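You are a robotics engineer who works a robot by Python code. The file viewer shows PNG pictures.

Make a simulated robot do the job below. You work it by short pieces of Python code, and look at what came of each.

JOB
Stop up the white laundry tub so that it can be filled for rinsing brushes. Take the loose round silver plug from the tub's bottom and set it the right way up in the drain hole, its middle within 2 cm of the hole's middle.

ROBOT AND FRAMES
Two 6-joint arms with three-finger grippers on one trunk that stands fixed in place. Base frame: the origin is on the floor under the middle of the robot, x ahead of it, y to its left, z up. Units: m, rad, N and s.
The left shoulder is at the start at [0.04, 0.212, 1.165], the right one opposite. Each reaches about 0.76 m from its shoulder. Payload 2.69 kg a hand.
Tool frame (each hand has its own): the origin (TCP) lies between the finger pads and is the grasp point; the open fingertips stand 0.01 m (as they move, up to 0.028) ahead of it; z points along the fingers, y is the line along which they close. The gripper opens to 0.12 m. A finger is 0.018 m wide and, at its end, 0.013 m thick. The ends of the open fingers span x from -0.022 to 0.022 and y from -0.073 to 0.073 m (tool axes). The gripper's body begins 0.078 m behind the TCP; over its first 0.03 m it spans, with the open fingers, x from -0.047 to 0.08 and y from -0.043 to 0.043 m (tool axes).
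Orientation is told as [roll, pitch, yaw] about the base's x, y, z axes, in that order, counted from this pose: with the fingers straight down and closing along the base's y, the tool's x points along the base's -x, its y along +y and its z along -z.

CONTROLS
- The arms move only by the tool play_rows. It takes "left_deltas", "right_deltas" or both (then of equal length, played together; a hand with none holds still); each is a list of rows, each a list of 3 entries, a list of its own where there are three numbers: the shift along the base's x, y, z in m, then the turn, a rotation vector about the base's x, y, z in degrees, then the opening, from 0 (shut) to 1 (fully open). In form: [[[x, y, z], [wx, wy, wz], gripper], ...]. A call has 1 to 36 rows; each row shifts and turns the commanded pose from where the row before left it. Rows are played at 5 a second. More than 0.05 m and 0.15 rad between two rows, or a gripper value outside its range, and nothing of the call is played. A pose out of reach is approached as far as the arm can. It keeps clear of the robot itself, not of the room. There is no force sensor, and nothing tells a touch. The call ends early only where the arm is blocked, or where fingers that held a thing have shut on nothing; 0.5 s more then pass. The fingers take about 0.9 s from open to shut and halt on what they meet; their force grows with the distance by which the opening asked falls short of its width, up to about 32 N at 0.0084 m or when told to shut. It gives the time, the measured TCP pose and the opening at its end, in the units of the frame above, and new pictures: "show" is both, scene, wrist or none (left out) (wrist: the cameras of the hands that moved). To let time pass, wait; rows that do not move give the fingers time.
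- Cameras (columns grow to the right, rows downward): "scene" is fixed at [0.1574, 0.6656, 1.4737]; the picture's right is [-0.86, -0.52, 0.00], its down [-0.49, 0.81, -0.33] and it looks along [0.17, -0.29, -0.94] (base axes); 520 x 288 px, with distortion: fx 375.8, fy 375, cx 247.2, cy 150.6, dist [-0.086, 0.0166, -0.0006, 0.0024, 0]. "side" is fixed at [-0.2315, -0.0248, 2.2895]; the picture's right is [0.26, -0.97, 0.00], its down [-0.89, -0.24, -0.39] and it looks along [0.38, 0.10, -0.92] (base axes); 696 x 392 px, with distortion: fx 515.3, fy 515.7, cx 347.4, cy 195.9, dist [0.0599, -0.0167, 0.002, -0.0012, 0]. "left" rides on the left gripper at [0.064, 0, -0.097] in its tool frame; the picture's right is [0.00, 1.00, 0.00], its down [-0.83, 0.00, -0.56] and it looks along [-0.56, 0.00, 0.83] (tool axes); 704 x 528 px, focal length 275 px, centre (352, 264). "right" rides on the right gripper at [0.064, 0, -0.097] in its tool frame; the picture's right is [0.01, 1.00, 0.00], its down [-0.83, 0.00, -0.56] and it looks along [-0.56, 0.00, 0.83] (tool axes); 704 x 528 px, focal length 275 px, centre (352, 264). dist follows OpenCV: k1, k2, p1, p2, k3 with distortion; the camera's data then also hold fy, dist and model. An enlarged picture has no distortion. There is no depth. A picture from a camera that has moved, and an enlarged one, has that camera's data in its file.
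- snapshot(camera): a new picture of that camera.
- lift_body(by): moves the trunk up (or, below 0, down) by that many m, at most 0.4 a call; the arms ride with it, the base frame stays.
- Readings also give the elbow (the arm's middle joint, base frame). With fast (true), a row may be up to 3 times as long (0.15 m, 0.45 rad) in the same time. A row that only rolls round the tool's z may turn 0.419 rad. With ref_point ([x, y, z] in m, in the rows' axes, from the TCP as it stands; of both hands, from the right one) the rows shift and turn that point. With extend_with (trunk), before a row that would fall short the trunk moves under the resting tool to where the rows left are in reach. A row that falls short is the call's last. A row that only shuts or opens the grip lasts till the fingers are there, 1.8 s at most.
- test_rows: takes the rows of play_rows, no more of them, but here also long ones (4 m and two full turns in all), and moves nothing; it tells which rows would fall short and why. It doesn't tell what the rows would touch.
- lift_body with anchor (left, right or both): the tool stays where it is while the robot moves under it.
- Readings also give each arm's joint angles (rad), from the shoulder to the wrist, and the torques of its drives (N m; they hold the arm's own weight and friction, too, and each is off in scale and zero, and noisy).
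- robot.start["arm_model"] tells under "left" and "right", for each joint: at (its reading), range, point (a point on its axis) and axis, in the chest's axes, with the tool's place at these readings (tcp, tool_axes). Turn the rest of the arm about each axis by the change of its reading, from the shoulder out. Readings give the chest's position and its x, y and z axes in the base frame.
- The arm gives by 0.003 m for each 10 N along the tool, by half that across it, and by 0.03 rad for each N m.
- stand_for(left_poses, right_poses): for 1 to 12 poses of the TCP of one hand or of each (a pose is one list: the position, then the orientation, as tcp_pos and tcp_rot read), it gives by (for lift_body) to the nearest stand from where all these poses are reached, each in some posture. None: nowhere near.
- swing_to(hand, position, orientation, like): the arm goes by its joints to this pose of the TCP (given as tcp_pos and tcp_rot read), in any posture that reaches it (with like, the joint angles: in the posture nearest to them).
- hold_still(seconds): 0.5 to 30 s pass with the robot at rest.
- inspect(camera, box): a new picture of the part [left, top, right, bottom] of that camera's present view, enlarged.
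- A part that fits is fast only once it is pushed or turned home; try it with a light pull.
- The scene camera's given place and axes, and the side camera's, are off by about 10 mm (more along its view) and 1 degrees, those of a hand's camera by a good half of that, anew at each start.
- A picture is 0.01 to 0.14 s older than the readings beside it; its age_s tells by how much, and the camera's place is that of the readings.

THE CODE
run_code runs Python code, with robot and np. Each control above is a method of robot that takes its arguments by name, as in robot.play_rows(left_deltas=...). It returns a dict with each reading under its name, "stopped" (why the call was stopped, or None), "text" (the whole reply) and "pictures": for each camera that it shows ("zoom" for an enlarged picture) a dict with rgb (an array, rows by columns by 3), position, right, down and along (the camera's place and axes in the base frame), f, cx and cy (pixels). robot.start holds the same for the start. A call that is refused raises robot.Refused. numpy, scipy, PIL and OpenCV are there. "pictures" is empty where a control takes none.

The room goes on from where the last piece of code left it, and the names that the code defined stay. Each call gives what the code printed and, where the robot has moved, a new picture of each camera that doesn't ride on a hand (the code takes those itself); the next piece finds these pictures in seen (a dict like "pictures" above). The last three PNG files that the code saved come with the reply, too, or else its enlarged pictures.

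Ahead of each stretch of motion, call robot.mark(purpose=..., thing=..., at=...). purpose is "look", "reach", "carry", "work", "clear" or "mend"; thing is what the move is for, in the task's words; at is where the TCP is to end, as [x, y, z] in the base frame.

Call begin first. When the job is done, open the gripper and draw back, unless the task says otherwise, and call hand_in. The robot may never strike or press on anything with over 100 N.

Request:
begin()

```text
The code runs in /workdir/runs/start0.
t: 0.0
left_tcp_pos: [0.3609, 0.4128, 0.787]
left_tcp_rot: [0.002, -0.001, 0.001]
left_grip_width: 0.1199
left_joint angles: [0.272, 0.705, 0.0, 1.616, 0.714, -1.876, 0.03]
left_joint torques: [9.58, 9.3, -0.07, 3.71, -0.03, -0.06, -0.03]
left_elbow: [0.1254, 0.402, 0.9561]
right_tcp_pos: [0.4293, -0.3542, 0.7981]
right_tcp_rot: [0.0, 0.001, 0.0]
right_grip_width: 0.1198
right_joint angles: [0.532, 0.414, 0.0, 1.435, 0.386, -1.977, -0.061]
right_joint torques: [11.37, 4.62, 0.33, 4.23, 0.04, 0.12, 0.09]
right_elbow: [0.2007, -0.3307, 0.9475]
trunk travel left (down, up): [-0.292, 0.206]
chest position: [0.0002, 0.0006, 1.1652]
chest axes: [[1.0, 0.0, -0.0002], [0.0, 1.0, -0.0001], [0.0002, 0.0001, 1.0]]
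at 0 s; pictures: scene, side
```

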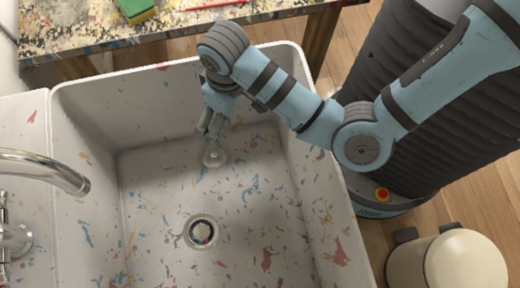

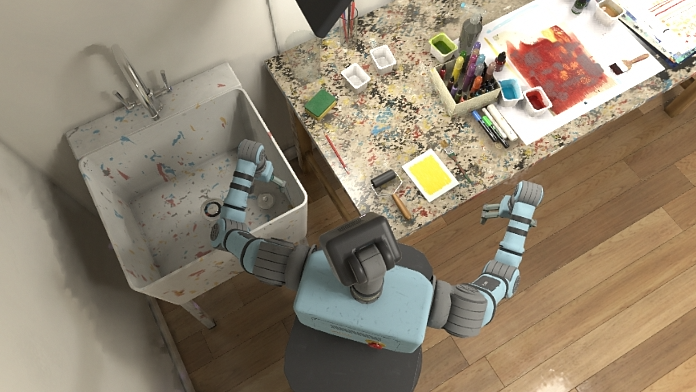

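```python
from PIL import Image
print(robot.start.keys())
print(robot.start["arm_model"])
def save(p,name,s=1):
    im=Image.fromarray(p['rgb'])
    if s!=1: im=im.resize((im.width*s,im.height*s),Image.LANCZOS)
    im.save(name)
def info(p): print({k:(v if k!='rgb' else v.shape) for k,v in p.items()})
z1=robot.inspect(camera='scene',box=[160,125,270,265])['pictures']['zoom']; info(z1); save(z1,'z1.png')
z2=robot.inspect(camera='side',box=[190,170,300,240])['pictures']['zoom']; info(z2); save(z2,'z2.png')
l0=robot.snapshot(camera='left')['pictures']['left']; info(l0); save(l0,'l0.png')
```

```text
dict_keys(['stopped', 'text', 't', 'left_tcp_pos', 'left_tcp_rot', 'left_grip_width', 'left_joint angles', 'left_joint torques', 'left_elbow', 'right_tcp_pos', 'right_tcp_rot', 'right_grip_width', 'right_joint angles', 'right_joint torques', 'right_elbow', 'trunk travel left (down, up)', 'chest position', 'chest axes', 'pictures', 'arm_model'])
{'left': {'at': [0.27192, 0.70476, 0.0, 1.61583, 0.71367, -1.87693, 0.03054], 'range': [[-1.15192, 2.96706], [-0.40143, 2.56563], [0.0, 0.0], [0.03491, 2.51327], [-2.86234, 2.86234], [-2.00713, 2.00713], [-3.00197, 3.00197]], 'point': [[0.0398, 0.1473, 0.0001], [0.0398, 0.212, 0.0001], [0.0578, 0.269, -0.0644], [0.1265, 0.4019, -0.2075], [0.2062, 0.4176, -0.2044], [0.361, 0.4129, -0.1554], [0.361, 0.4129, -0.2104]], 'axis': [[0.0, -1.0, -0.0001], [0.9632, 0.0, 0.2688], [0.0, 0.0, 0.0], [0.1741, -0.7617, -0.6241], [-0.953, 0.0292, -0.3015], [-0.0306, -0.9995, 0.0], [-0.0001, 0.0, 1.0]], 'slides': [False, False, False, False, False, False, False], 'tcp': [0.3611, 0.4129, -0.3758], 'tool_axes': [[-1.0, 0.0001, -0.0001], [0.0001, 1.0, 0.0], [0.0001, 0.0, -1.0]]}, 'right': {'at': [0.53267, 0.41329, 0.0, 1.43396, 0.38572, -1.97746, -0.06021],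 'range': [[-1.15192, 2.96706], [-0.40143, 2.56563], [0.0, 0.0], [0.03491, 2.51327], [-2.86234, 2.86234], [-2.00713, 2.00713], [-3.00197, 3.00197]], 'point': [[0.0398, -0.1475, 0.0001], [0.0398, -0.2121, 0.0001], [0.0807, -0.2474, -0.0693], [0.2, -0.3298, -0.2171], [0.2796, -0.3451, -0.2104], [0.4286, -0.354, -0.1462], [0.4286, -0.354, -0.2012]], 'axis': [[0.0, -1.0, -0.0001], [-0.8614, 0.0, -0.508], [0.0, 0.0, 0.0], [-0.204, -0.9158, 0.3459], [0.9168, -0.0548, 0.3956], [-0.0598, -0.9982, 0.0004], [0.0, -0.0004, -1.0]], 'slides': [False, False, False, False, False, False, False], 'tcp': [0.4286, -0.354, -0.3666], 'tool_axes': [[-1.0, -0.0004, 0.0], [-0.0004, 1.0, -0.0004], [0.0, -0.0004, -1.0]]}}
{'position': array([0.1574, 0.6656, 1.4737]), 'right': array([-0.8567, -0.5158,  0.    ]), 'down': array([-0.486 ,  0.8073, -0.3349]), 'along': array([ 0.1727, -0.2869, -0.9423]), 'f': 763.9, 'cx': 326.7, 'cy': 52.4, 'age_s': 0.097, 'rgb': (289, 520, 3)}
{'position': array([-0.2315, -0.0248,  2.2895]), 'right': array([ 0.2553, -0.9669,  0.    ]), 'down': array([-0.8904, -0.2351, -0.3898]), 'along': array([ 0.3769,  0.0995, -0.9209]), 'f': 2872.7, 'cx': 915.6, 'cy': 144.3, 'age_s': 0.038, 'rgb': (390, 696, 3)}
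{'position': array([0.2976, 0.413 , 0.8866]), 'right': array([0.0024, 1.    , 0.0013]), 'down': array([ 0.831 , -0.0028,  0.5562]), 'along': array([ 5.562e-01, -3.000e-04, -8.311e-01]), 'f': 275.2, 'cx': 352.0, 'cy': 264.0, 'age_s': 0.054, 'rgb': (528, 704, 3)}
at 0 s; pictures: z1.png, z2.png, l0.png
```

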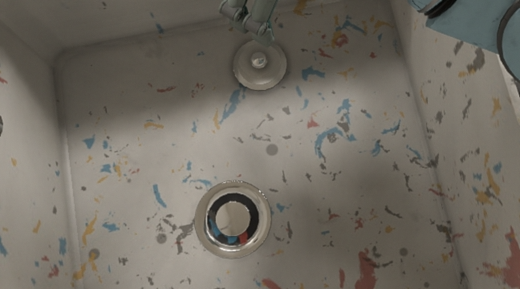

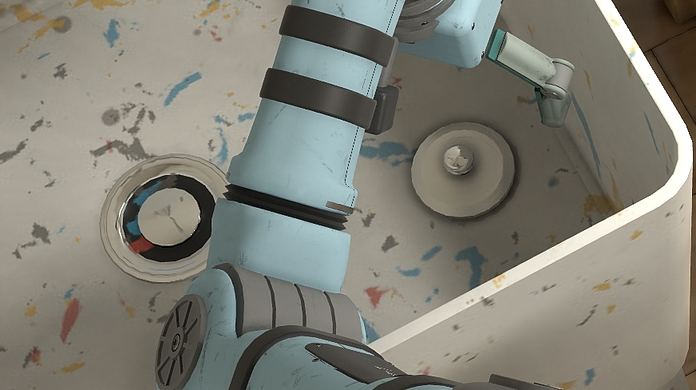

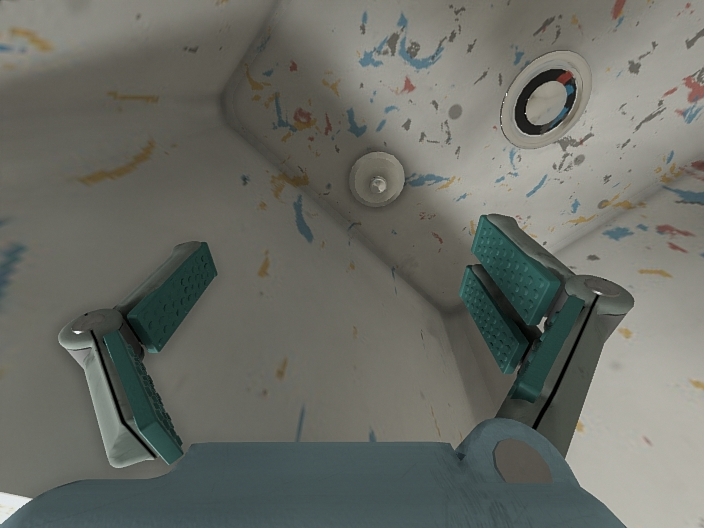

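```python
zl=robot.inspect(camera='left',box=[320,135,440,225])['pictures']['zoom']; info(zl); save(zl,'z1.png')
zs=robot.inspect(camera='scene',box=[172,132,258,180])['pictures']['zoom']; info(zs); save(zs,'z2.png')
zd=robot.inspect(camera='left',box=[470,42,622,156])['pictures']['zoom']; info(zd); save(zd,'z3.png')
```

```text
{'position': array([0.2976, 0.413 , 0.8866]), 'right': array([0.0024, 1.    , 0.0013]), 'down': array([ 0.831 , -0.0028,  0.5562]), 'along': array([ 5.562e-01, -3.000e-04, -8.311e-01]), 'f': 1614.3, 'cx': 187.7, 'cy': 756.8, 'age_s': 0.054, 'rgb': (528, 704, 3)}
{'position': array([0.1574, 0.6656, 1.4737]), 'right': array([-0.8567, -0.5158,  0.    ]), 'down': array([-0.486 ,  0.8073, -0.3349]), 'along': array([ 0.1727, -0.2869, -0.9423]), 'f': 2246.3, 'cx': 453.6, 'cy': 111.9, 'age_s': 0.097, 'rgb': (289, 520, 3)}
{'position': array([0.2976, 0.413 , 0.8866]), 'right': array([0.0024, 1.    , 0.0013]), 'down': array([ 0.831 , -0.0028,  0.5562]), 'along': array([ 5.562e-01, -3.000e-04, -8.311e-01]), 'f': 1274.5, 'cx': -546.5, 'cy': 1028.2, 'age_s': 0.054, 'rgb': (528, 704, 3)}
at 0 s; pictures: z1.png, z2.png, z3.png
```

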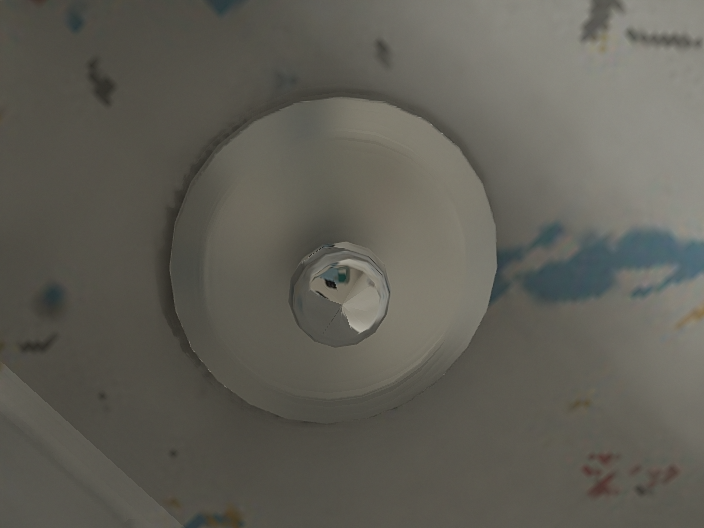

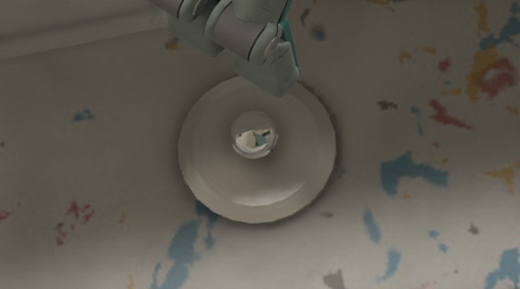

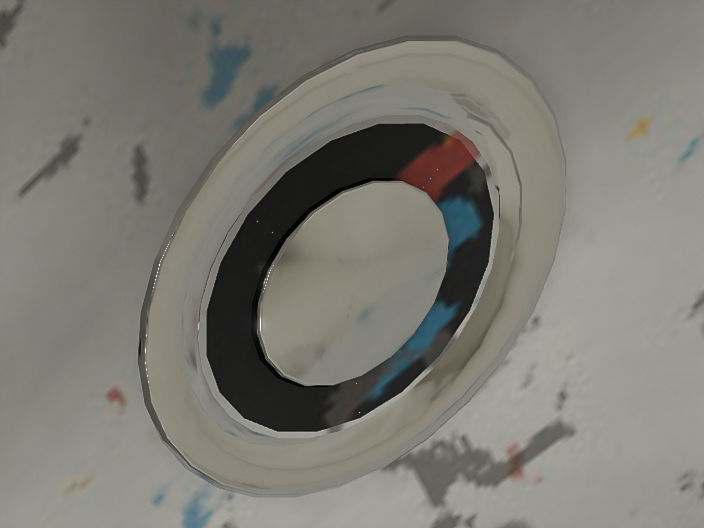

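```python
import cv2
def ray(p,u,v):
    if 'dist' in p and p.get('dist') is not None:
        K=np.array([[p['f'],0,p['cx']],[0,p.get('fy',p['f']),p['cy']],[0,0,1]])
        x,y=cv2.undistortPoints(np.array([[[u,v]]],float),K,np.array(p['dist'],float))[0,0]
    else:
        x=(u-p['cx'])/p['f']; y=(v-p['cy'])/p['f']
    d=np.array(p['along'])+x*np.array(p['right'])+y*np.array(p['down'])
    return np.array(p['position']),d/np.linalg.norm(d)
def tri(*rs):
    A=np.zeros((3,3));b=np.zeros(3)
    for o,d in rs:
        M=np.eye(3)-np.outer(d,d);A+=M;b+=M@o
    X=np.linalg.solve(A,b)
    return X.round(4),[round(float(np.linalg.norm(np.cross(X-o,d))),4) for o,d in rs]
def onz(r,z):
    o,d=r; return (o+d*(z-o[2])/d[2]).round(4)
def proj(p,X):
    d=np.array(X)-np.array(p['position']); 
    x=d@np.array(p['right'])/(d@np.array(p['along']));y=d@np.array(p['down'])/(d@np.array(p['along']))
    return np.array([p['cx']+p['f']*x,p['cy']+p['f']*y])
S=robot.start['pictures']['scene'];D=robot.start['pictures']['side'];info(S)
print('plug disc',tri(ray(zl,333,260),ray(zs,257,149),ray(z2,463,170)))
print('plug disc',tri(ray(zl,333,260),ray(zs,257,149)),tri(ray(zl,333,260),ray(z2,463,170)))
print('knob',tri(ray(zl,339,296),ray(zs,254,134),ray(z2,458,158)))
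print('drain',tri(ray(zd,353,283),ray(z1,233,219),ray(z2,169,217)))
print('drain',tri(ray(zd,353,283),ray(z1,233,219)),tri(ray(zd,353,283),ray(z2,169,217)))
print('gray dot',tri(ray(l0,455,111),ray(z1,272,150)))
save(S,'S.png',3);save(D,'D.png',2)
zz=robot.inspect(camera='side',box=[40,40,360,320])['pictures']['zoom']; info(zz); save(zz,'z1.png',2)
```

```text
{'position': array([0.1574, 0.6656, 1.4737]), 'right': array([-0.8567, -0.5158,  0.    ]), 'down': array([-0.486 ,  0.8073, -0.3349]), 'along': array([ 0.1727, -0.2869, -0.9423]), 'f': 375.8, 'cx': 247.2, 'cy': 150.6, 'fy': 375.0, 'dist': array([-0.086 ,  0.0166, -0.0006,  0.0024,  0.    ]), 'model': 'radial', 'age_s': 0.097, 'rgb': (288, 520, 3)}
plug disc (array([0.3913, 0.4438, 0.553 ]), [0.0062, 0.0011, 0.0051])
plug disc (array([0.3935, 0.4434, 0.5547]), [0.0036, 0.0036]) (array([0.3946, 0.4454, 0.5447]), [0.0056, 0.0056])
knob (array([0.391 , 0.4437, 0.5749]), [0.0069, 0.0016, 0.0054])
drain (array([0.3151, 0.6236, 0.5392]), [0.0045, 0.0019, 0.0047])
drain (array([0.3169, 0.6223, 0.5436]), [0.0021, 0.0021]) (array([0.318 , 0.6327, 0.5223]), [0.0035, 0.0035])
gray dot (array([0.3236, 0.5268, 0.539 ]), [0.0031, 0.0031])
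{'position': array([-0.2315, -0.0248,  2.2895]), 'right': array([ 0.2553, -0.9669,  0.    ]), 'down': array([-0.8904, -0.2351, -0.3898]), 'along': array([ 0.3769,  0.0995, -0.9209]), 'f': 720.3, 'cx': 487.0, 'cy': 216.9, 'age_s': 0.038, 'rgb': (390, 696, 3)}
at 0 s; pictures: S.png, D.png, z1.png
```

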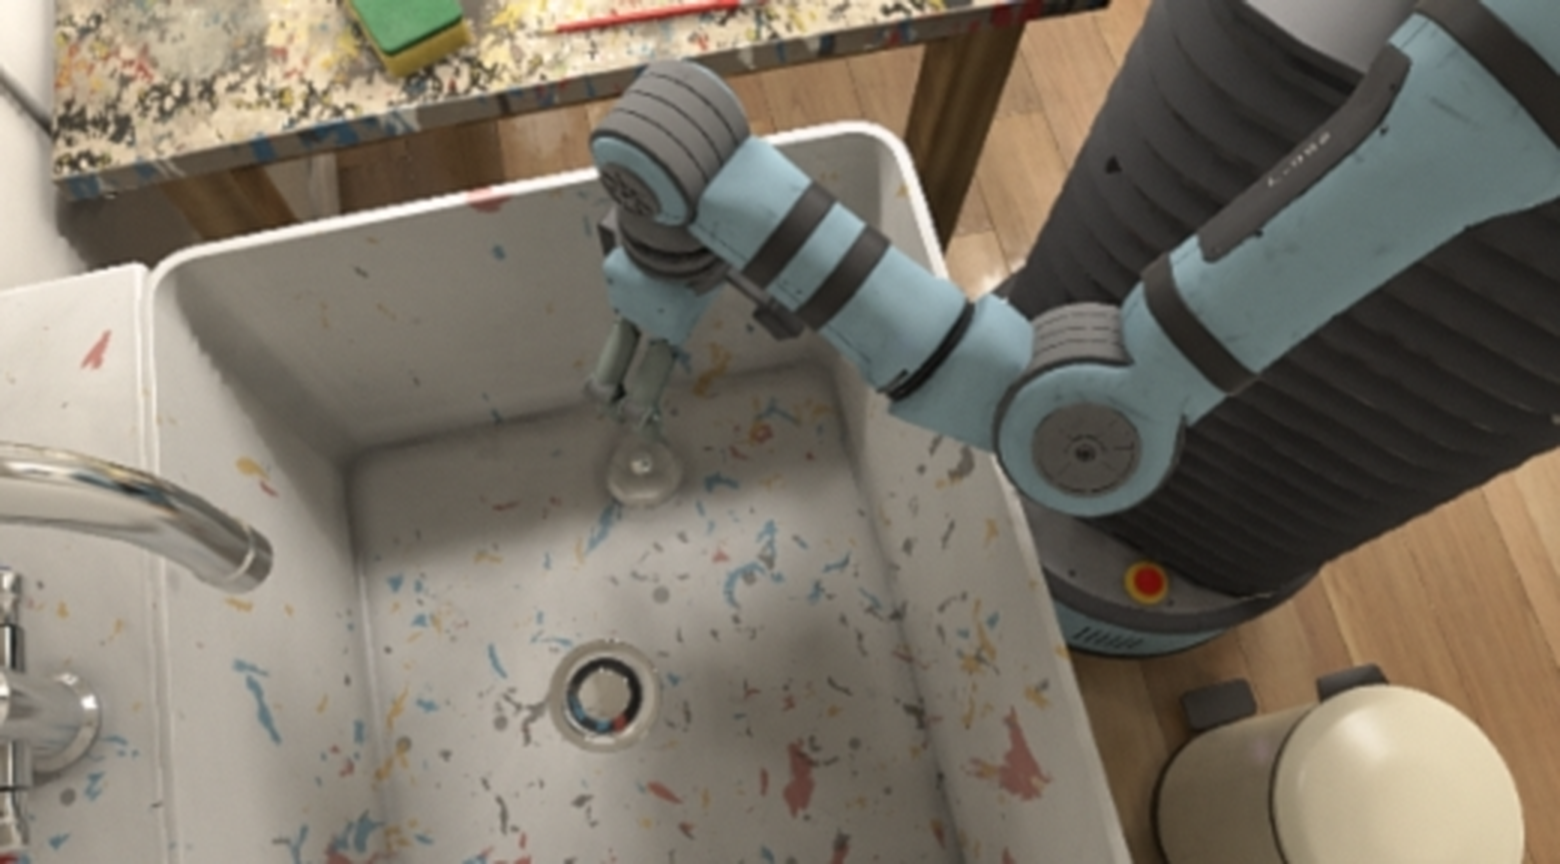

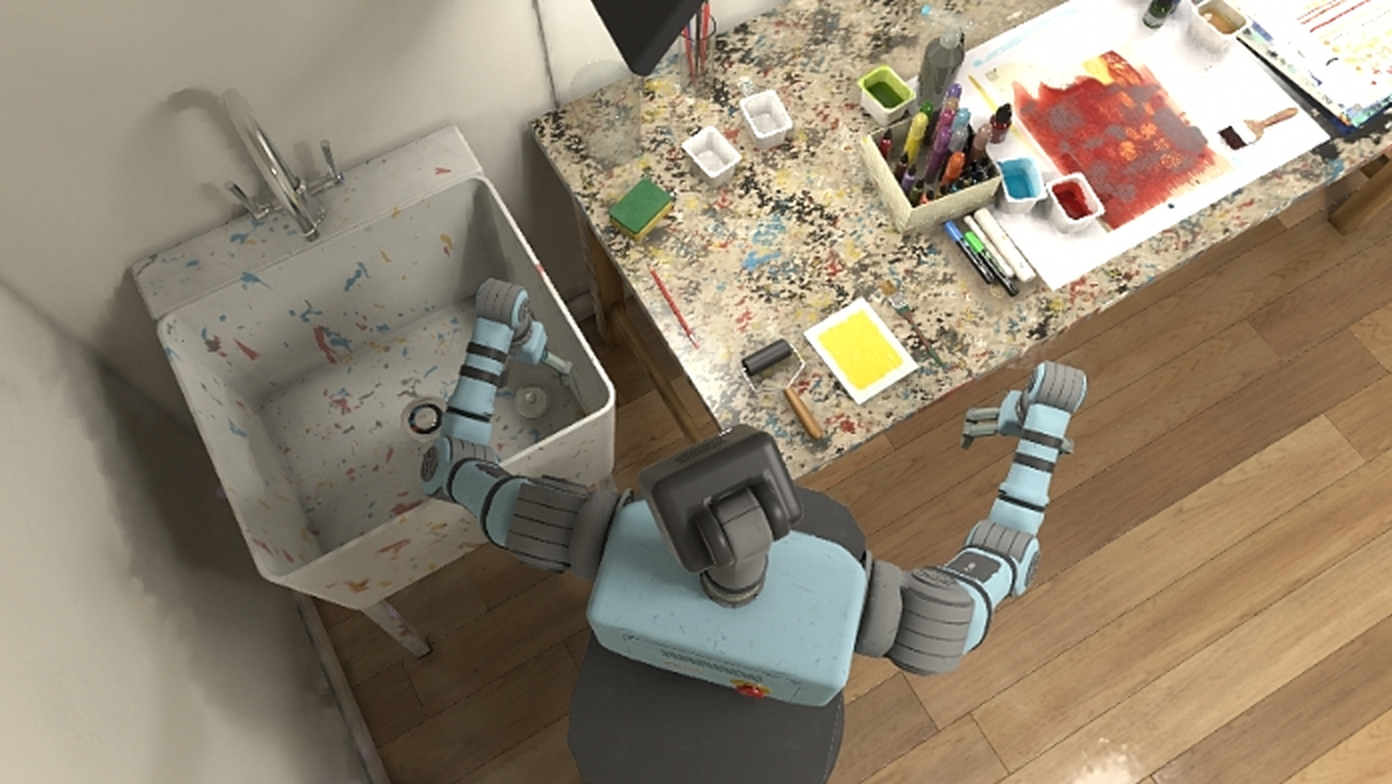

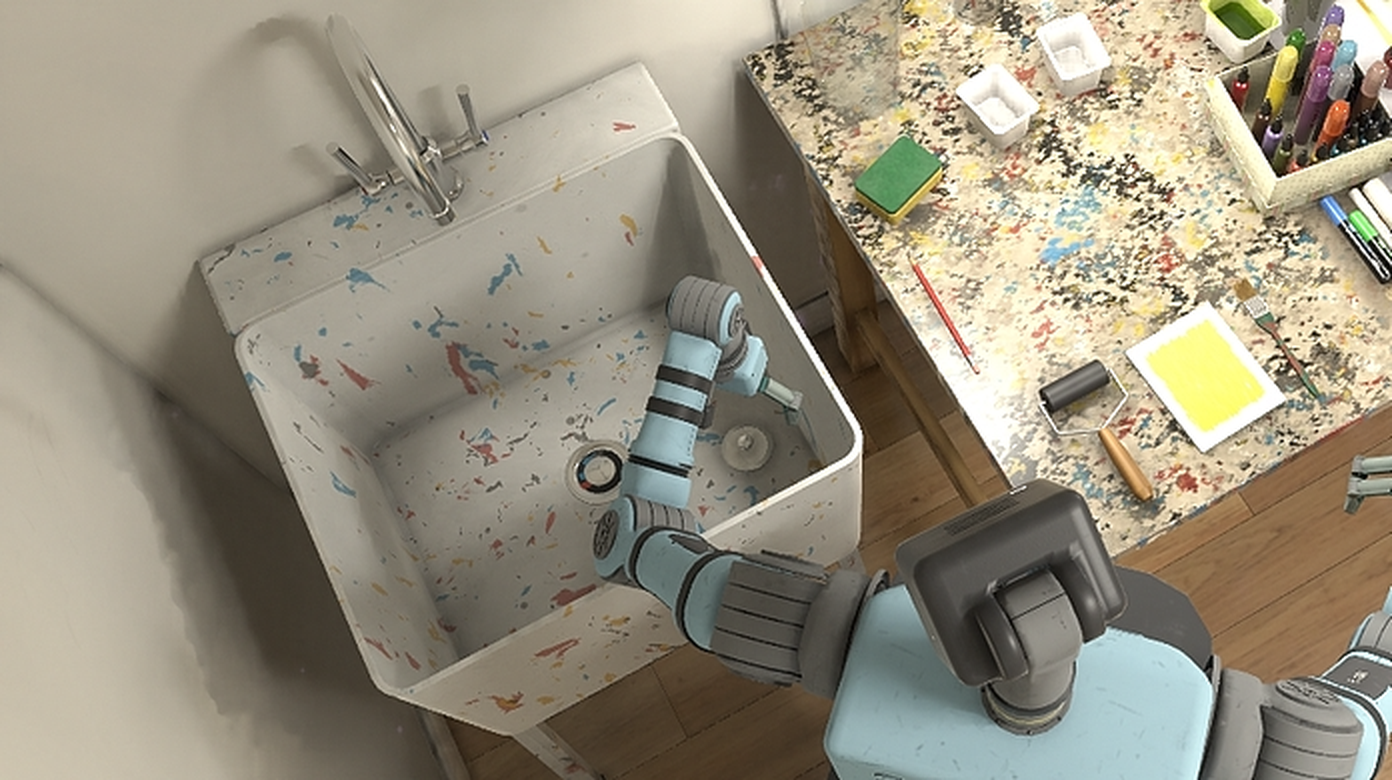

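```python
print('red',tri(ray(S,485/3,197/3),ray(zz,757/2,262/2)))
print('c far right',tri(ray(S,163/3,265/3),ray(zz,682/2,135/2)))
print('c near right',tri(ray(S,888/3,132/3),ray(zz,858/2,445/2)))
for z in (0.85,0.87):
    print(z,[onz(ray(zz,u/2,v/2),z) for u,v in [(682,135),(858,445),(390,692),(240,340),(810,480),(700,535),(560,608),(430,680),(757,262),(840,400)]])
    print([onz(ray(S,u/3,v/3),z) for u,v in [(940,260),(1040,570),(1120,850)]])
print('floor corners',[onz(ray(S,u/3,v/3),0.545) for u,v in [(355,460),(830,365),(950,830),(385,850)]],[onz(ray(l0,u,v),0.545) for u,v in [(225,105),(448,312)]])
print('spout',tri(ray(S,255/3,562/3),ray(zz,445/2,218/2)))
for yaw in (0,0.4,0.7,-0.5):
    print(yaw,robot.stand_for(left_poses=[[0.392,0.444,0.57,0,0,yaw],[0.316,0.623,0.565,0,0,yaw]])['text'])
print(robot.test_rows(left_deltas=[[[0.03,0.03,-0.1],[0,0,0],0.5],[[0,0,-0.12],[0,0,0],0.5],[[0,0,0.05],[0,0,0],0.5],[[-0.076,0.18,0],[0,0,0],0.5],[[0,0,-0.055],[0,0,0],0.5]])['text'])
```

```text
red (array([0.4921, 0.4193, 0.8689]), [0.0011, 0.0011])
c far right (array([0.6373, 0.5606, 0.8666]), [0.0047, 0.0047])
c near right (array([0.3033, 0.2455, 0.8678]), [0.0027, 0.0027])
0.85 [array([0.6421, 0.5651, 0.85  ]), array([0.3129, 0.2487, 0.85  ]), array([-0.0661,  0.628 ,  0.85  ]), array([0.2584, 0.9516, 0.85  ]), array([0.2609, 0.2868, 0.85  ]), array([0.172 , 0.3803, 0.85  ]), array([0.0598, 0.4941, 0.85  ]), array([-0.0444,  0.5939,  0.85  ]), array([0.5005, 0.4249, 0.85  ]), array([0.359, 0.283, 0.85 ])]
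[array([0.2311, 0.3018, 0.85  ]), array([0.0894, 0.4495, 0.85  ]), array([-0.0159,  0.5649,  0.85  ])]
0.87 [array([0.63  , 0.5569, 0.87  ]), array([0.3053, 0.2449, 0.87  ]), array([-0.0684,  0.619 ,  0.87  ]), array([0.2516, 0.9381, 0.87  ]), array([0.2541, 0.2824, 0.87  ]), array([0.1664, 0.3747, 0.87  ]), array([0.0557, 0.4869, 0.87  ]), array([-0.047 ,  0.5853,  0.87  ]), array([0.4903, 0.4187, 0.87  ]), array([0.3508, 0.2787, 0.87  ])]
[array([0.2288, 0.3135, 0.87  ]), array([0.0916, 0.4564, 0.87  ]), array([-0.0103,  0.5681,  0.87  ])]
floor corners [array([0.6161, 0.5656, 0.545 ]), array([0.3023, 0.2707, 0.545 ]), array([0.0231, 0.5703, 0.545 ]), array([0.3969, 0.816 , 0.545 ])] [array([0.3198, 0.2767, 0.545 ]), array([0.6245, 0.5751, 0.545 ])]
spout (array([0.366 , 0.6743, 1.0602]), [0.0035, 0.0035])
0 by: None
0.4 by: None
0.7 by: None
-0.5 by: None
left hand would fall short: row 2, 4, 5 (row 2: the arm is stretched; short by 0.044 m and 0.0 rad; the last pose is in reach with the trunk moved by -0.2 m; with extend_with the robot looks for a place from which the rows are in reach)
at 0 s; pictures: scene, side
```

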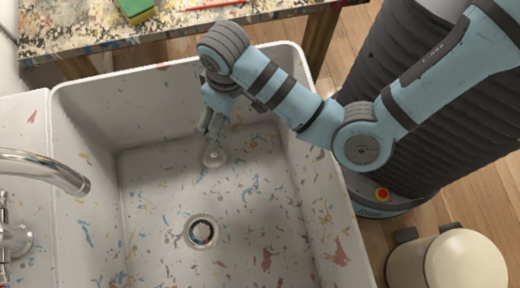

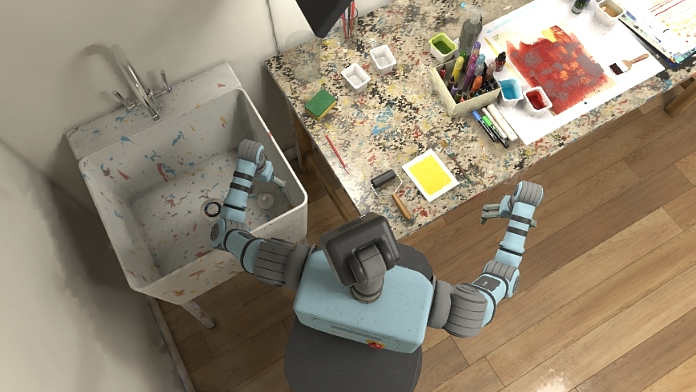

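```python
from scipy.spatial.transform import Rotation as Rot
from scipy.optimize import least_squares
M=robot.start['arm_model']['left']
at=np.array(M['at']);P0=np.array(M['point']);A0=np.array(M['axis']);rng=np.array(M['range'])
def fk(q,zc):
    R=np.eye(3);t=np.zeros(3);pts=[];axs=[]
    for i in range(7):
        p=R@P0[i]+t;a=R@A0[i];pts.append(p);axs.append(a)
        if i==2: continue
        Ri=Rot.from_rotvec(a/np.linalg.norm(a)*(q[i]-at[i])).as_matrix()
        R=Ri@R;t=Ri@(t-p)+p
    c=np.array([0.0002,0.0006,zc])
    return np.array(pts)+c,np.array(axs),R@np.array(M['tcp'])+t+c,R@np.array(M['tool_axes']).T
R0=np.diag([-1.,1,-1])
idx=[0,1,3,4,5,6]
def ik(pos,Rt,zc,q0=at):
    def f(x):
        q=np.zeros(7);q[idx]=x
        _,_,p,R=fk(q,zc)
        return np.r_[p-pos,0.2*Rot.from_matrix(R@Rt.T).as_rotvec()]
    r=least_squares(f,np.clip(np.array(q0)[idx],rng[idx,0]+1e-4,rng[idx,1]-1e-4),bounds=(rng[idx,0],rng[idx,1]))
    q=np.zeros(7);q[idx]=r.x
    return q,np.linalg.norm(r.fun)
# rim lines
ZR=0.868
cA=np.array([0.305,0.232]);cB=np.array([-0.075,0.622]);cC=np.array([0.640,0.567])
rimF=np.array([np.r_[cA+(cB-cA)*s,z] for s in np.linspace(0,1,120) for z in (ZR,ZR-0.03,ZR-.06)])
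rimR=np.array([np.r_[cA+(cC-cA)*s,z] for s in np.linspace(0,1,100) for z in np.linspace(0.55,ZR,30)])
def segd(a,b,C):
    d=b-a;s=np.clip((C-a)@d/(d@d),0,1);return np.linalg.norm(C-a-s[:,None]*d,axis=1).min()
def clear(q,zc):
    p,a,t,R=fk(q,zc)
    return dict(up=segd(p[1],p[3],rimF),el=segd(p[3]-0.03*a[3],p[3]+0.03*a[3],rimF),fa=min(segd(p[3],p[4],rimF),segd(p[4],p[5],rimF)),gr=segd(p[5],t-0.08*R[:,2],rimR))
def tiltR(tilt,az,yaw):
    # fingers lean toward azimuth az
    ax=np.array([np.sin(az),-np.cos(az),0])
    return Rot.from_rotvec(ax*tilt).as_matrix()@Rot.from_euler('z',yaw).as_matrix()@R0
print(clear(at,1.165))
for name,pos,az in (('plug',[0.392,0.444,0.572],33),('drain',[0.316,0.623,0.567],56)):
  for tilt in (0,15,25,35,45):
    for zc in (1.2,1.165,1.13,1.1,1.07,1.04,1.0):
        Rt=tiltR(np.radians(tilt),np.radians(az),np.radians(az))
        q,e=ik(np.array(pos),Rt,zc)
        if e<0.002: print(name,tilt,zc,q.round(2),fk(q,zc)[0][3].round(3),{k:round(v,3) for k,v in clear(q,zc).items()})
```

```text
t64(0.088)}
plug 0 1.07 [ 0.45  0.52  0.    0.89  0.47 -1.42  0.25] [0.176 0.358 0.853] {'up': np.float64(0.013), 'el': np.float64(0.007), 'fa': np.float64(0.012), 'gr': np.float64(0.088)}
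plug 0 1.04 [ 0.42  0.56  0.    1.05  0.51 -1.54  0.31] [0.166 0.368 0.824] {'up': np.float64(0.013), 'el': np.float64(0.006), 'fa': np.float64(0.014), 'gr': np.float64(0.088)}
plug 0 1.0 [ 0.4   0.61  0.    1.21  0.56 -1.68  0.37] [0.16  0.381 0.79 ] {'up': np.float64(0.012), 'el': np.float64(0.011), 'fa': np.float64(0.018), 'gr': np.float64(0.088)}
plug 15 1.165 [ 0.4   0.4   0.    0.57  0.37 -0.78  0.22] [0.17  0.328 0.927] {'up': np.float64(0.067), 'el': np.float64(0.066), 'fa': np.float64(0.017), 'gr': np.float64(0.093)}
plug 15 1.13 [ 0.27  0.45  0.    0.92  0.37 -1.    0.33] [0.137 0.34  0.883] {'up': np.float64(0.047), 'el': np.float64(0.04), 'fa': np.float64(0.009), 'gr': np.float64(0.093)}
plug 15 1.1 [ 0.21  0.49  0.    1.11  0.39 -1.14  0.39] [0.122 0.351 0.854] {'up': np.float64(0.05), 'el': np.float64(0.031), 'fa': np.float64(0.01), 'gr': np.float64(0.093)}
plug 15 1.07 [ 0.18  0.54  0.    1.27  0.42 -1.25  0.44] [0.113 0.363 0.828] {'up': np.float64(0.048), 'el': np.float64(0.031), 'fa': np.float64(0.001), 'gr': np.float64(0.093)}
plug 15 1.04 [ 0.16  0.59  0.    1.4   0.45 -1.36  0.49] [0.107 0.375 0.804] {'up': np.float64(0.042), 'el': np.float64(0.029), 'fa': np.float64(0.017), 'gr': np.float64(0.093)}
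plug 15 1.0 [ 0.16  0.65  0.    1.53  0.51 -1.48  0.55] [0.105 0.391 0.775] {'up': np.float64(0.046), 'el': np.float64(0.024), 'fa': np.float64(0.038), 'gr': np.float64(0.093)}
plug 25 1.165 [ 0.22  0.39  0.    0.8   0.24 -0.67  0.4 ] [0.128 0.323 0.907] {'up': np.float64(0.074), 'el': np.float64(0.068), 'fa': np.float64(0.004), 'gr': np.float64(0.096)}
plug 25 1.13 [ 0.13  0.43  0.    1.08  0.25 -0.85  0.47] [0.102 0.336 0.87 ] {'up': np.float64(0.073), 'el': np.float64(0.057), 'fa': np.float64(0.009), 'gr': np.float64(0.096)}
plug 25 1.1 [ 0.08  0.48  0.    1.26  0.27 -0.98  0.51] [0.089 0.347 0.843] {'up': np.float64(0.075), 'el': np.float64(0.058), 'fa': np.float64(0.007), 'gr': np.float64(0.096)}
plug 25 1.07 [ 0.05  0.53  0.    1.4   0.3  -1.1   0.56] [0.08  0.36  0.818] {'up': np.float64(0.073), 'el': np.float64(0.055), 'fa': np.float64(0.021), 'gr': np.float64(0.096)}
plug 25 1.04 [ 0.03  0.58  0.    1.53  0.34 -1.2   0.6 ] [0.075 0.373 0.796] {'up': np.float64(0.067), 'el': np.float64(0.049), 'fa': np.float64(0.034), 'gr': np.float64(0.096)}
plug 25 1.0 [ 0.02  0.66  0.    1.67  0.4  -1.33  0.66] [0.073 0.391 0.768] {'up': np.float64(0.068), 'el': np.float64(0.044), 'fa': np.float64(0.05), 'gr': np.float64(0.096)}
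plug 35 1.2 [ 0.4   0.31  0.    0.21 -0.12 -0.09  0.65] [0.175 0.302 0.954] {'up': np.float64(0.097), 'el': np.float64(0.097), 'fa': np.float64(0.003), 'gr': np.float64(0.098)}
plug 35 1.165 [ 0.13  0.35  0.    0.86  0.02 -0.48  0.61] [0.103 0.314 0.896] {'up': np.float64(0.092), 'el': np.float64(0.079), 'fa': np.float64(0.003), 'gr': np.float64(0.098)}
plug 35 1.13 [ 0.03  0.4   0.    1.14  0.06 -0.67  0.63] [0.077 0.326 0.861] {'up': np.float64(0.098), 'el': np.float64(0.079), 'fa': np.float64(0.014), 'gr': np.float64(0.098)}
plug 35 1.1 [-0.02  0.44  0.    1.32  0.09 -0.8   0.65] [0.063 0.338 0.835] {'up': np.float64(0.099), 'el': np.float64(0.081), 'fa': np.float64(0.027), 'gr': np.float64(0.098)}
plug 35 1.07 [-0.05  0.49  0.    1.47  0.12 -0.92  0.68] [0.054 0.351 0.81 ] {'up': np.float64(0.097), 'el': np.float64(0.079), 'fa': np.float64(0.038), 'gr': np.float64(0.098)}
plug 35 1.04 [-0.08  0.55  0.    1.6   0.16 -1.03  0.71] [0.048 0.365 0.788] {'up': np.float64(0.093), 'el': np.float64(0.073), 'fa': np.float64(0.049), 'gr': np.float64(0.098)}
plug 35 1.0 [-0.09  0.63  0.    1.75  0.22 -1.16  0.76] [0.046 0.385 0.761] {'up': np.float64(0.092), 'el': np.float64(0.068), 'fa': np.float64(0.063), 'gr': np.float64(0.098)}
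plug 45 1.165 [ 0.09  0.31  0.    0.81 -0.51 -0.28  1.1 ] [0.093 0.302 0.89 ] {'up': np.float64(0.105), 'el': np.float64(0.089), 'fa': np.float64(0.025), 'gr': np.float64(0.1)}
plug 45 1.13 [-0.02  0.35  0.    1.11 -0.27 -0.47  0.91] [0.062 0.314 0.855] {'up': np.float64(0.118), 'el': np.float64(0.097), 'fa': np.float64(0.04), 'gr': np.float64(0.1)}
plug 45 1.1 [-0.08  0.39  0.    1.31 -0.18 -0.6   0.86] [0.045 0.325 0.828] {'up': np.float64(0.122), 'el': np.float64(0.101), 'fa': np.float64(0.051), 'gr': np.float64(0.1)}
plug 45 1.07 [-0.13  0.44  0.    1.47 -0.12 -0.73  0.84] [0.034 0.337 0.803] {'up': np.float64(0.121), 'el': np.float64(0.101), 'fa': np.float64(0.061), 'gr': np.float64(0.1)}
plug 45 1.04 [-0.16  0.49  0.    1.61 -0.07 -0.84  0.84] [0.027 0.351 0.781] {'up': np.float64(0.12), 'el': np.float64(0.097), 'fa': np.float64(0.069), 'gr': np.float64(0.1)}
plug 45 1.0 [-0.18  0.57  0.    1.78 -0.01 -0.99  0.87] [0.022 0.371 0.753] {'up': np.float64(0.118), 'el': np.float64(0.094), 'fa': np.float64(0.08), 'gr': np.float64(0.1)}
drain 15 1.07 [ 0.32  0.8   0.    0.6   0.73 -0.94  0.33] [0.131 0.423 0.885] {'up': np.float64(0.019), 'el': np.float64(0.001), 'fa': np.float64(0.019), 'gr': np.float64(0.258)}
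drain 15 1.04 [ 0.2   0.87  0.    0.84  0.77 -1.06  0.46] [0.105 0.437 0.861] {'up': np.float64(0.005), 'el': np.float64(0.003), 'fa': np.float64(0.007), 'gr': np.float64(0.258)}
drain 15 1.0 [ 0.1   0.98  0.    1.04  0.85 -1.16  0.58] [0.085 0.456 0.84 ] {'up': np.float64(0.003), 'el': np.float64(0.003), 'fa': np.float64(0.002), 'gr': np.float64(0.258)}
drain 25 1.1 [ 0.2   0.73  0.    0.66  0.6  -0.7   0.48] [0.112 0.408 0.892] {'up': np.float64(0.029), 'el': np.float64(0.026), 'fa': np.float64(0.008), 'gr': np.float64(0.251)}
drain 25 1.07 [ 0.08  0.8   0.    0.91  0.61 -0.83  0.63] [0.084 0.424 0.87 ] {'up': np.float64(0.025), 'el': np.float64(0.022), 'fa': np.float64(0.012), 'gr': np.float64(0.251)}
drain 25 1.04 [-0.01  0.89  0.    1.08  0.65 -0.91  0.73] [0.067 0.44  0.854] {'up': np.float64(0.029), 'el': np.float64(0.016), 'fa': np.float64(0.003), 'gr': np.float64(0.251)}
drain 25 1.0 [-0.1   1.01  0.    1.25  0.73 -0.99  0.84] [0.052 0.461 0.842] {'up': np.float64(0.022), 'el': np.float64(0.009), 'fa': np.float64(0.006), 'gr': np.float64(0.251)}
drain 35 1.13 [ 0.24  0.63  0.    0.45  0.37 -0.36  0.61] [0.124 0.385 0.906] {'up': np.float64(0.045), 'el': np.float64(0.042), 'fa': np.float64(0.007), 'gr': np.float64(0.245)}
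drain 35 1.1 [ 0.06  0.7   0.    0.83  0.33 -0.57  0.81] [0.08  0.401 0.878] {'up': np.float64(0.044), 'el': np.float64(0.04), 'fa': np.float64(0.003), 'gr': np.float64(0.245)}
drain 35 1.07 [-0.05  0.77  0.    1.04  0.35 -0.7   0.91] [0.058 0.417 0.859] {'up': np.float64(0.048), 'el': np.float64(0.034), 'fa': np.float64(0.01), 'gr': np.float64(0.245)}
drain 35 1.04 [-0.13  0.86  0.    1.21  0.39 -0.79  0.99] [0.043 0.434 0.847] {'up': np.float64(0.047), 'el': np.float64(0.031), 'fa': np.float64(0.008), 'gr': np.float64(0.245)}
drain 35 1.0 [-0.23  0.99  0.    1.38  0.47 -0.88  1.1 ] [0.031 0.458 0.838] {'up': np.float64(0.039), 'el': np.float64(0.024), 'fa': np.float64(0.008), 'gr': np.float64(0.245)}
drain 45 1.13 [ 0.17  0.57  0.    0.49 -0.34 -0.23  1.32] [0.11  0.372 0.893] {'up': np.float64(0.049), 'el': np.float64(0.047), 'fa': np.float64(0.003), 'gr': np.float64(0.239)}
drain 45 1.1 [-0.01  0.64  0.    0.86 -0.11 -0.45  1.21] [0.066 0.388 0.865] {'up': np.float64(0.062), 'el': np.float64(0.048), 'fa': np.float64(0.002), 'gr': np.float64(0.239)}
drain 45 1.07 [-0.11  0.71  0.    1.08 -0.02 -0.59  1.22] [0.043 0.405 0.847] {'up': np.float64(0.068), 'el': np.float64(0.05), 'fa': np.float64(0.012), 'gr': np.float64(0.239)}
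drain 45 1.04 [-0.19  0.8   0.    1.26  0.05 -0.7   1.25] [0.028 0.422 0.834] {'up': np.float64(0.066), 'el': np.float64(0.05), 'fa': np.float64(0.018), 'gr': np.float64(0.239)}
drain 45 1.0 [-0.29  0.93  0.    1.44  0.13 -0.82  1.33] [0.016 0.447 0.824] {'up': np.float64(0.059), 'el': np.float64(0.041), 'fa': np.float64(0.018), 'gr': np.float64(0.239)}
at 0 s; pictures: none, as the robot has not moved
```

```python
for q4 in (0.035,0.1,0.2,0.3,0.4,0.5,0.6):
    q=at.copy();q[3]=q4;p,a,t,R=fk(q,1.165);print(q4,np.linalg.norm(p[5]-p[1]).round(4),end='; ')
print(np.linalg.norm(p[3]-p[1]),np.linalg.norm(p[5]-p[3]))
def reach(q4):
    q=at.copy();q[3]=q4;p,a,t,R=fk(q,1.165);return np.linalg.norm(p[5]-p[1])
def zc_for(pos,Rt,q4):
    w=np.array(pos)-0.2204*Rt[:,2]
    h=np.hypot(w[0]-0.04,w[1]-0.2126)
    return w[2]+np.sqrt(max(reach(q4)**2-h*h,0))
def cs(q,zc): return ' '.join(f'{k}={v:.3f}' for k,v in clear(q,zc).items())
print(cs(at,1.165))
for name,pos,az in (('plug',[0.392,0.444,0.58],33),('drain',[0.316,0.623,0.575],56)):
  for q4 in (0.15,0.3,0.45):
    for tilt in (-10,0,10,20,30):
        Rt=tiltR(np.radians(tilt),np.radians(az),np.radians(az))
        zc=zc_for(pos,Rt,q4)
        q,e=ik(np.array(pos),Rt,zc)
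        if e<0.002: print(name,tilt,round(zc,3),q.round(2),cs(q,zc))
```

```text
0.035 0.5329; 0.1 0.5341; 0.2 0.5349; 0.3 0.5343; 0.4 0.5325; 0.5 0.5293; 0.6 0.5248; 0.29440900122109037 0.24046966544660048
up=0.090 el=0.074 fa=0.090 gr=0.089
plug -10 1.07 [ 0.81  0.5   0.    0.27  0.37 -1.35  0.05] up=0.061 el=0.047 fa=0.062 gr=0.081
plug 0 1.13 [ 0.68  0.45  0.    0.27  0.4  -1.04  0.07] up=0.078 el=0.065 fa=0.065 gr=0.088
plug 10 1.17 [ 0.58  0.41  0.    0.27  0.41 -0.76  0.09] up=0.092 el=0.083 fa=0.054 gr=0.091
plug 20 1.195 [ 0.49  0.37  0.    0.26  0.38 -0.48  0.14] up=0.101 el=0.096 fa=0.035 gr=0.094
plug 30 1.206 [ 0.41  0.33  0.    0.26  0.23 -0.23  0.3 ] up=0.103 el=0.102 fa=0.012 gr=0.097
plug -10 1.07 [ 0.8   0.5   0.    0.3   0.38 -1.36  0.06] up=0.057 el=0.043 fa=0.058 gr=0.081
plug 0 1.129 [ 0.67  0.45  0.    0.3   0.4  -1.06  0.08] up=0.074 el=0.062 fa=0.062 gr=0.088
plug 10 1.17 [ 0.56  0.41  0.    0.3   0.41 -0.77  0.1 ] up=0.089 el=0.081 fa=0.051 gr=0.091
plug 20 1.194 [ 0.47  0.37  0.    0.3   0.37 -0.5   0.16] up=0.098 el=0.095 fa=0.033 gr=0.094
plug 30 1.205 [ 0.4   0.33  0.    0.29  0.22 -0.25  0.32] up=0.102 el=0.101 fa=0.010 gr=0.097
plug -10 1.063 [ 0.73  0.51  0.    0.45  0.4  -1.45  0.1 ] up=0.039 el=0.026 fa=0.041 gr=0.081
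plug 0 1.124 [ 0.6   0.46  0.    0.45  0.42 -1.14  0.12] up=0.056 el=0.044 fa=0.048 gr=0.088
plug 10 1.165 [ 0.5   0.42  0.    0.45  0.4  -0.85  0.15] up=0.075 el=0.069 fa=0.040 gr=0.091
plug 20 1.19 [ 0.41  0.37  0.    0.45  0.34 -0.58  0.22] up=0.089 el=0.088 fa=0.022 gr=0.094
plug 30 1.201 [ 0.33  0.34  0.    0.45  0.17 -0.34  0.39] up=0.096 el=0.096 fa=0.000 gr=0.097
drain -10 0.836 [ 1.2   0.99  0.    0.28  0.31 -1.81  0.05] up=0.005 el=0.077 fa=0.083 gr=0.271
drain 0 0.998 [ 0.74  0.88  0.    0.27  0.63 -1.3   0.09] up=0.036 el=0.058 fa=0.061 gr=0.269
drain 10 1.071 [ 0.57  0.79  0.    0.27  0.7  -0.96  0.13] up=0.058 el=0.041 fa=0.059 gr=0.261
drain 20 1.114 [ 0.46  0.71  0.    0.27  0.7  -0.66  0.18] up=0.062 el=0.043 fa=0.053 gr=0.254
drain 30 1.137 [ 0.38  0.64  0.    0.26  0.61 -0.39  0.3 ] up=0.062 el=0.047 fa=0.036 gr=0.248
drain -10 0.832 [ 1.19  0.99  0.    0.31  0.33 -1.83  0.05] up=0.001 el=0.077 fa=0.083 gr=0.271
drain 0 0.998 [ 0.72  0.89  0.    0.3   0.64 -1.31  0.11] up=0.033 el=0.056 fa=0.059 gr=0.269
drain 10 1.07 [ 0.55  0.8   0.    0.3   0.71 -0.97  0.14] up=0.055 el=0.038 fa=0.055 gr=0.261
drain 20 1.113 [ 0.44  0.72  0.    0.3   0.7  -0.67  0.2 ] up=0.059 el=0.040 fa=0.051 gr=0.254
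drain 30 1.137 [ 0.36  0.65  0.    0.3   0.59 -0.4   0.33] up=0.060 el=0.045 fa=0.034 gr=0.248
drain -10 0.792 [ 1.25  1.    0.    0.39  0.28 -1.95  0.06] up=0.032 el=0.083 fa=0.091 gr=0.271
drain 0 0.989 [ 0.64  0.91  0.    0.45  0.7  -1.38  0.17] up=0.016 el=0.048 fa=0.051 gr=0.269
drain 10 1.064 [ 0.46  0.81  0.    0.45  0.73 -1.03  0.22] up=0.039 el=0.022 fa=0.039 gr=0.261
drain 20 1.108 [ 0.35  0.73  0.    0.45  0.68 -0.73  0.29] up=0.046 el=0.027 fa=0.037 gr=0.254
drain 30 1.132 [ 0.28  0.66  0.    0.45  0.53 -0.47  0.45] up=0.051 el=0.041 fa=0.022 gr=0.248
at 0 s; pictures: none, as the robot has not moved
```

```python
from PIL import ImageDraw
za=robot.inspect(camera='scene',box=[190,10,460,190])['pictures']['zoom']; info(za)
zb=robot.inspect(camera='side',box=[170,130,330,300])['pictures']['zoom']; info(zb)
def overlay(p,name,q,zc,s=2,extra=[]):
    im=Image.fromarray(p['rgb']).resize((p['rgb'].shape[1]*s,p['rgb'].shape[0]*s),Image.LANCZOS);d=ImageDraw.Draw(im)
    pts,a,t,R=fk(q,zc)
    def L(a,b,c): d.line([tuple(proj(p,a)*s),tuple(proj(p,b)*s)],fill=c,width=1)
    L(pts[1],pts[3],'red');L(pts[3],pts[4],'red');L(pts[4],pts[5],'red');L(pts[5],t,'red')
    L(pts[3]-0.04*a[3],pts[3]+0.04*a[3],'yellow');L(pts[5]-0.03*a[5],pts[5]+0.03*a[5],'yellow')
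    L(np.r_[cA,ZR],np.r_[cB,ZR],'lime');L(np.r_[cA,ZR],np.r_[cC,ZR],'lime')
    for e in extra: L(*e)
    im.save(name)
overlay(za,'z1.png',at,1.1652,3);overlay(zb,'z2.png',at,1.1652,2)
r0=robot.snapshot(camera='right')['pictures']['right'];save(r0,'z3.png')
```

```text
{'position': array([0.1574, 0.6656, 1.4737]), 'right': array([-0.8567, -0.5158,  0.    ]), 'down': array([-0.486 ,  0.8073, -0.3349]), 'along': array([ 0.1727, -0.2869, -0.9423]), 'f': 582.1, 'cx': 134.6, 'cy': 225.9, 'age_s': 0.097, 'rgb': (289, 520, 3)}
{'position': array([-0.2315, -0.0248,  2.2895]), 'right': array([ 0.2553, -0.9669,  0.    ]), 'down': array([-0.8904, -0.2351, -0.3898]), 'along': array([ 0.3769,  0.0995, -0.9209]), 'f': 1184.9, 'cx': 570.1, 'cy': 151.2, 'age_s': 0.038, 'rgb': (390, 696, 3)}
at 0 s; pictures: z1.png, z2.png, z3.png
```

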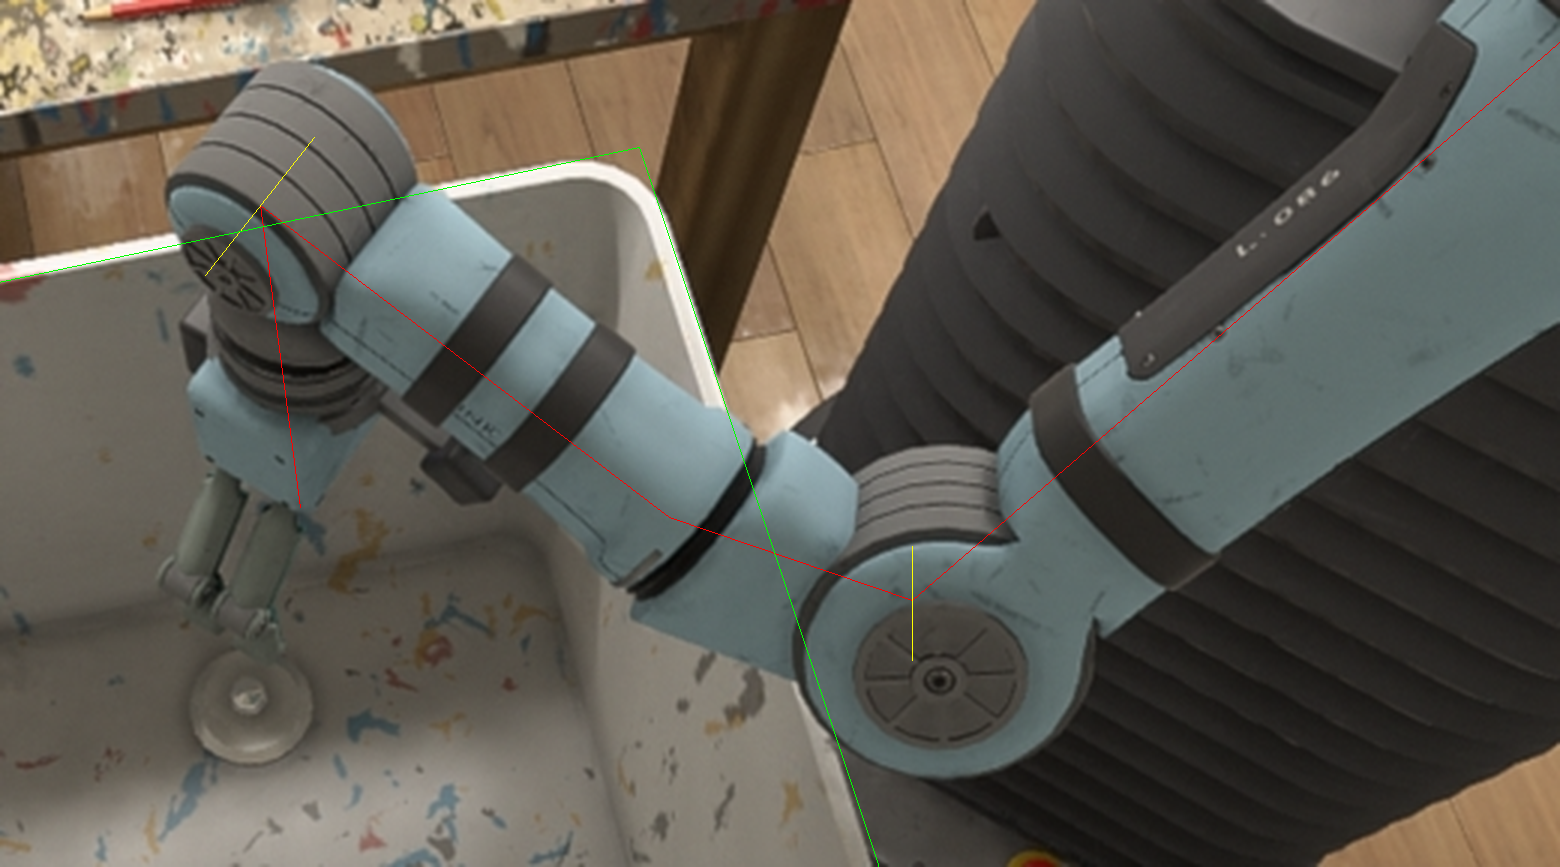

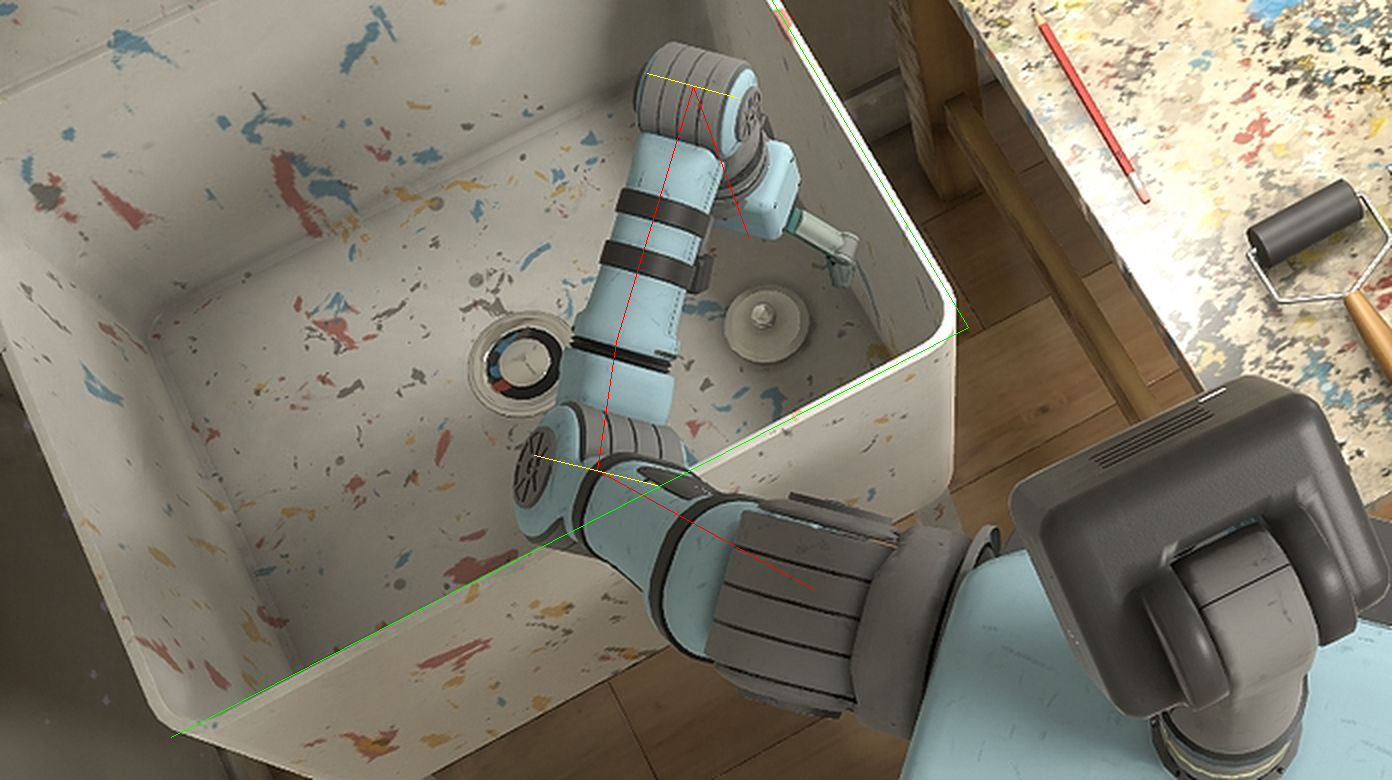

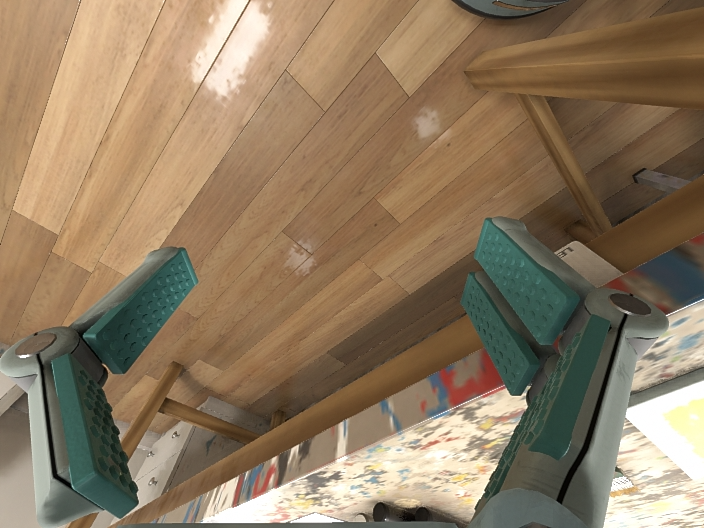

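```python
for nm,pos,az in (('plug',[0.392,0.444,0.585],33),('drain',[0.316,0.623,0.585],56)):
    for tilt in (0,15,30,45):
        Rt=tiltR(np.radians(tilt),np.radians(az),np.radians(az))
        e=Rot.from_matrix(Rt@R0.T).as_euler('xyz')
        print(nm,tilt,robot.stand_for(left_poses=[list(pos)+list(e)])['text'])
fs=robot.inspect(camera='scene',box=[60,130,340,286])['pictures']['zoom']
fd=robot.inspect(camera='side',box=[120,140,320,252])['pictures']['zoom']
fl=robot.inspect(camera='left',box=[220,0,700,360])['pictures']['zoom']
def projN(p,X):
    d=X-np.array(p['position']);z=d@np.array(p['along'])
    return np.stack([p['cx']+p['f']*(d@np.array(p['right']))/z,p['cy']+p['f']*(d@np.array(p['down']))/z],-1)
def rect(p,z=0.54,x0=0.1,y0=0.3,n=560,res=0.001):
    X,Y=np.meshgrid(x0+res*np.arange(n),y0+res*np.arange(n))
    uv=projN(p,np.stack([X,Y,np.full_like(X,z)],-1)).astype(np.float32)
    return cv2.remap(p['rgb'],uv[...,0],uv[...,1],cv2.INTER_LINEAR)
Rs,Rd,Rl=rect(fs),rect(fd),rect(fl)
Image.fromarray(np.hstack([Rs,Rd,Rl])).save('z1.png')
zr=robot.inspect(camera='left',box=[0,438,120,528])['pictures']['zoom'];save(zr,'z2.png')
```

```text
plug 0 by: -0.2
plug 15 by: -0.2
plug 30 by: -0.1
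plug 45 by: -0.1
drain 0 by: None
drain 15 by: -0.2
drain 30 by: -0.2
drain 45 by: -0.2
at 0 s; pictures: scene, side, z1.png, z2.png
```

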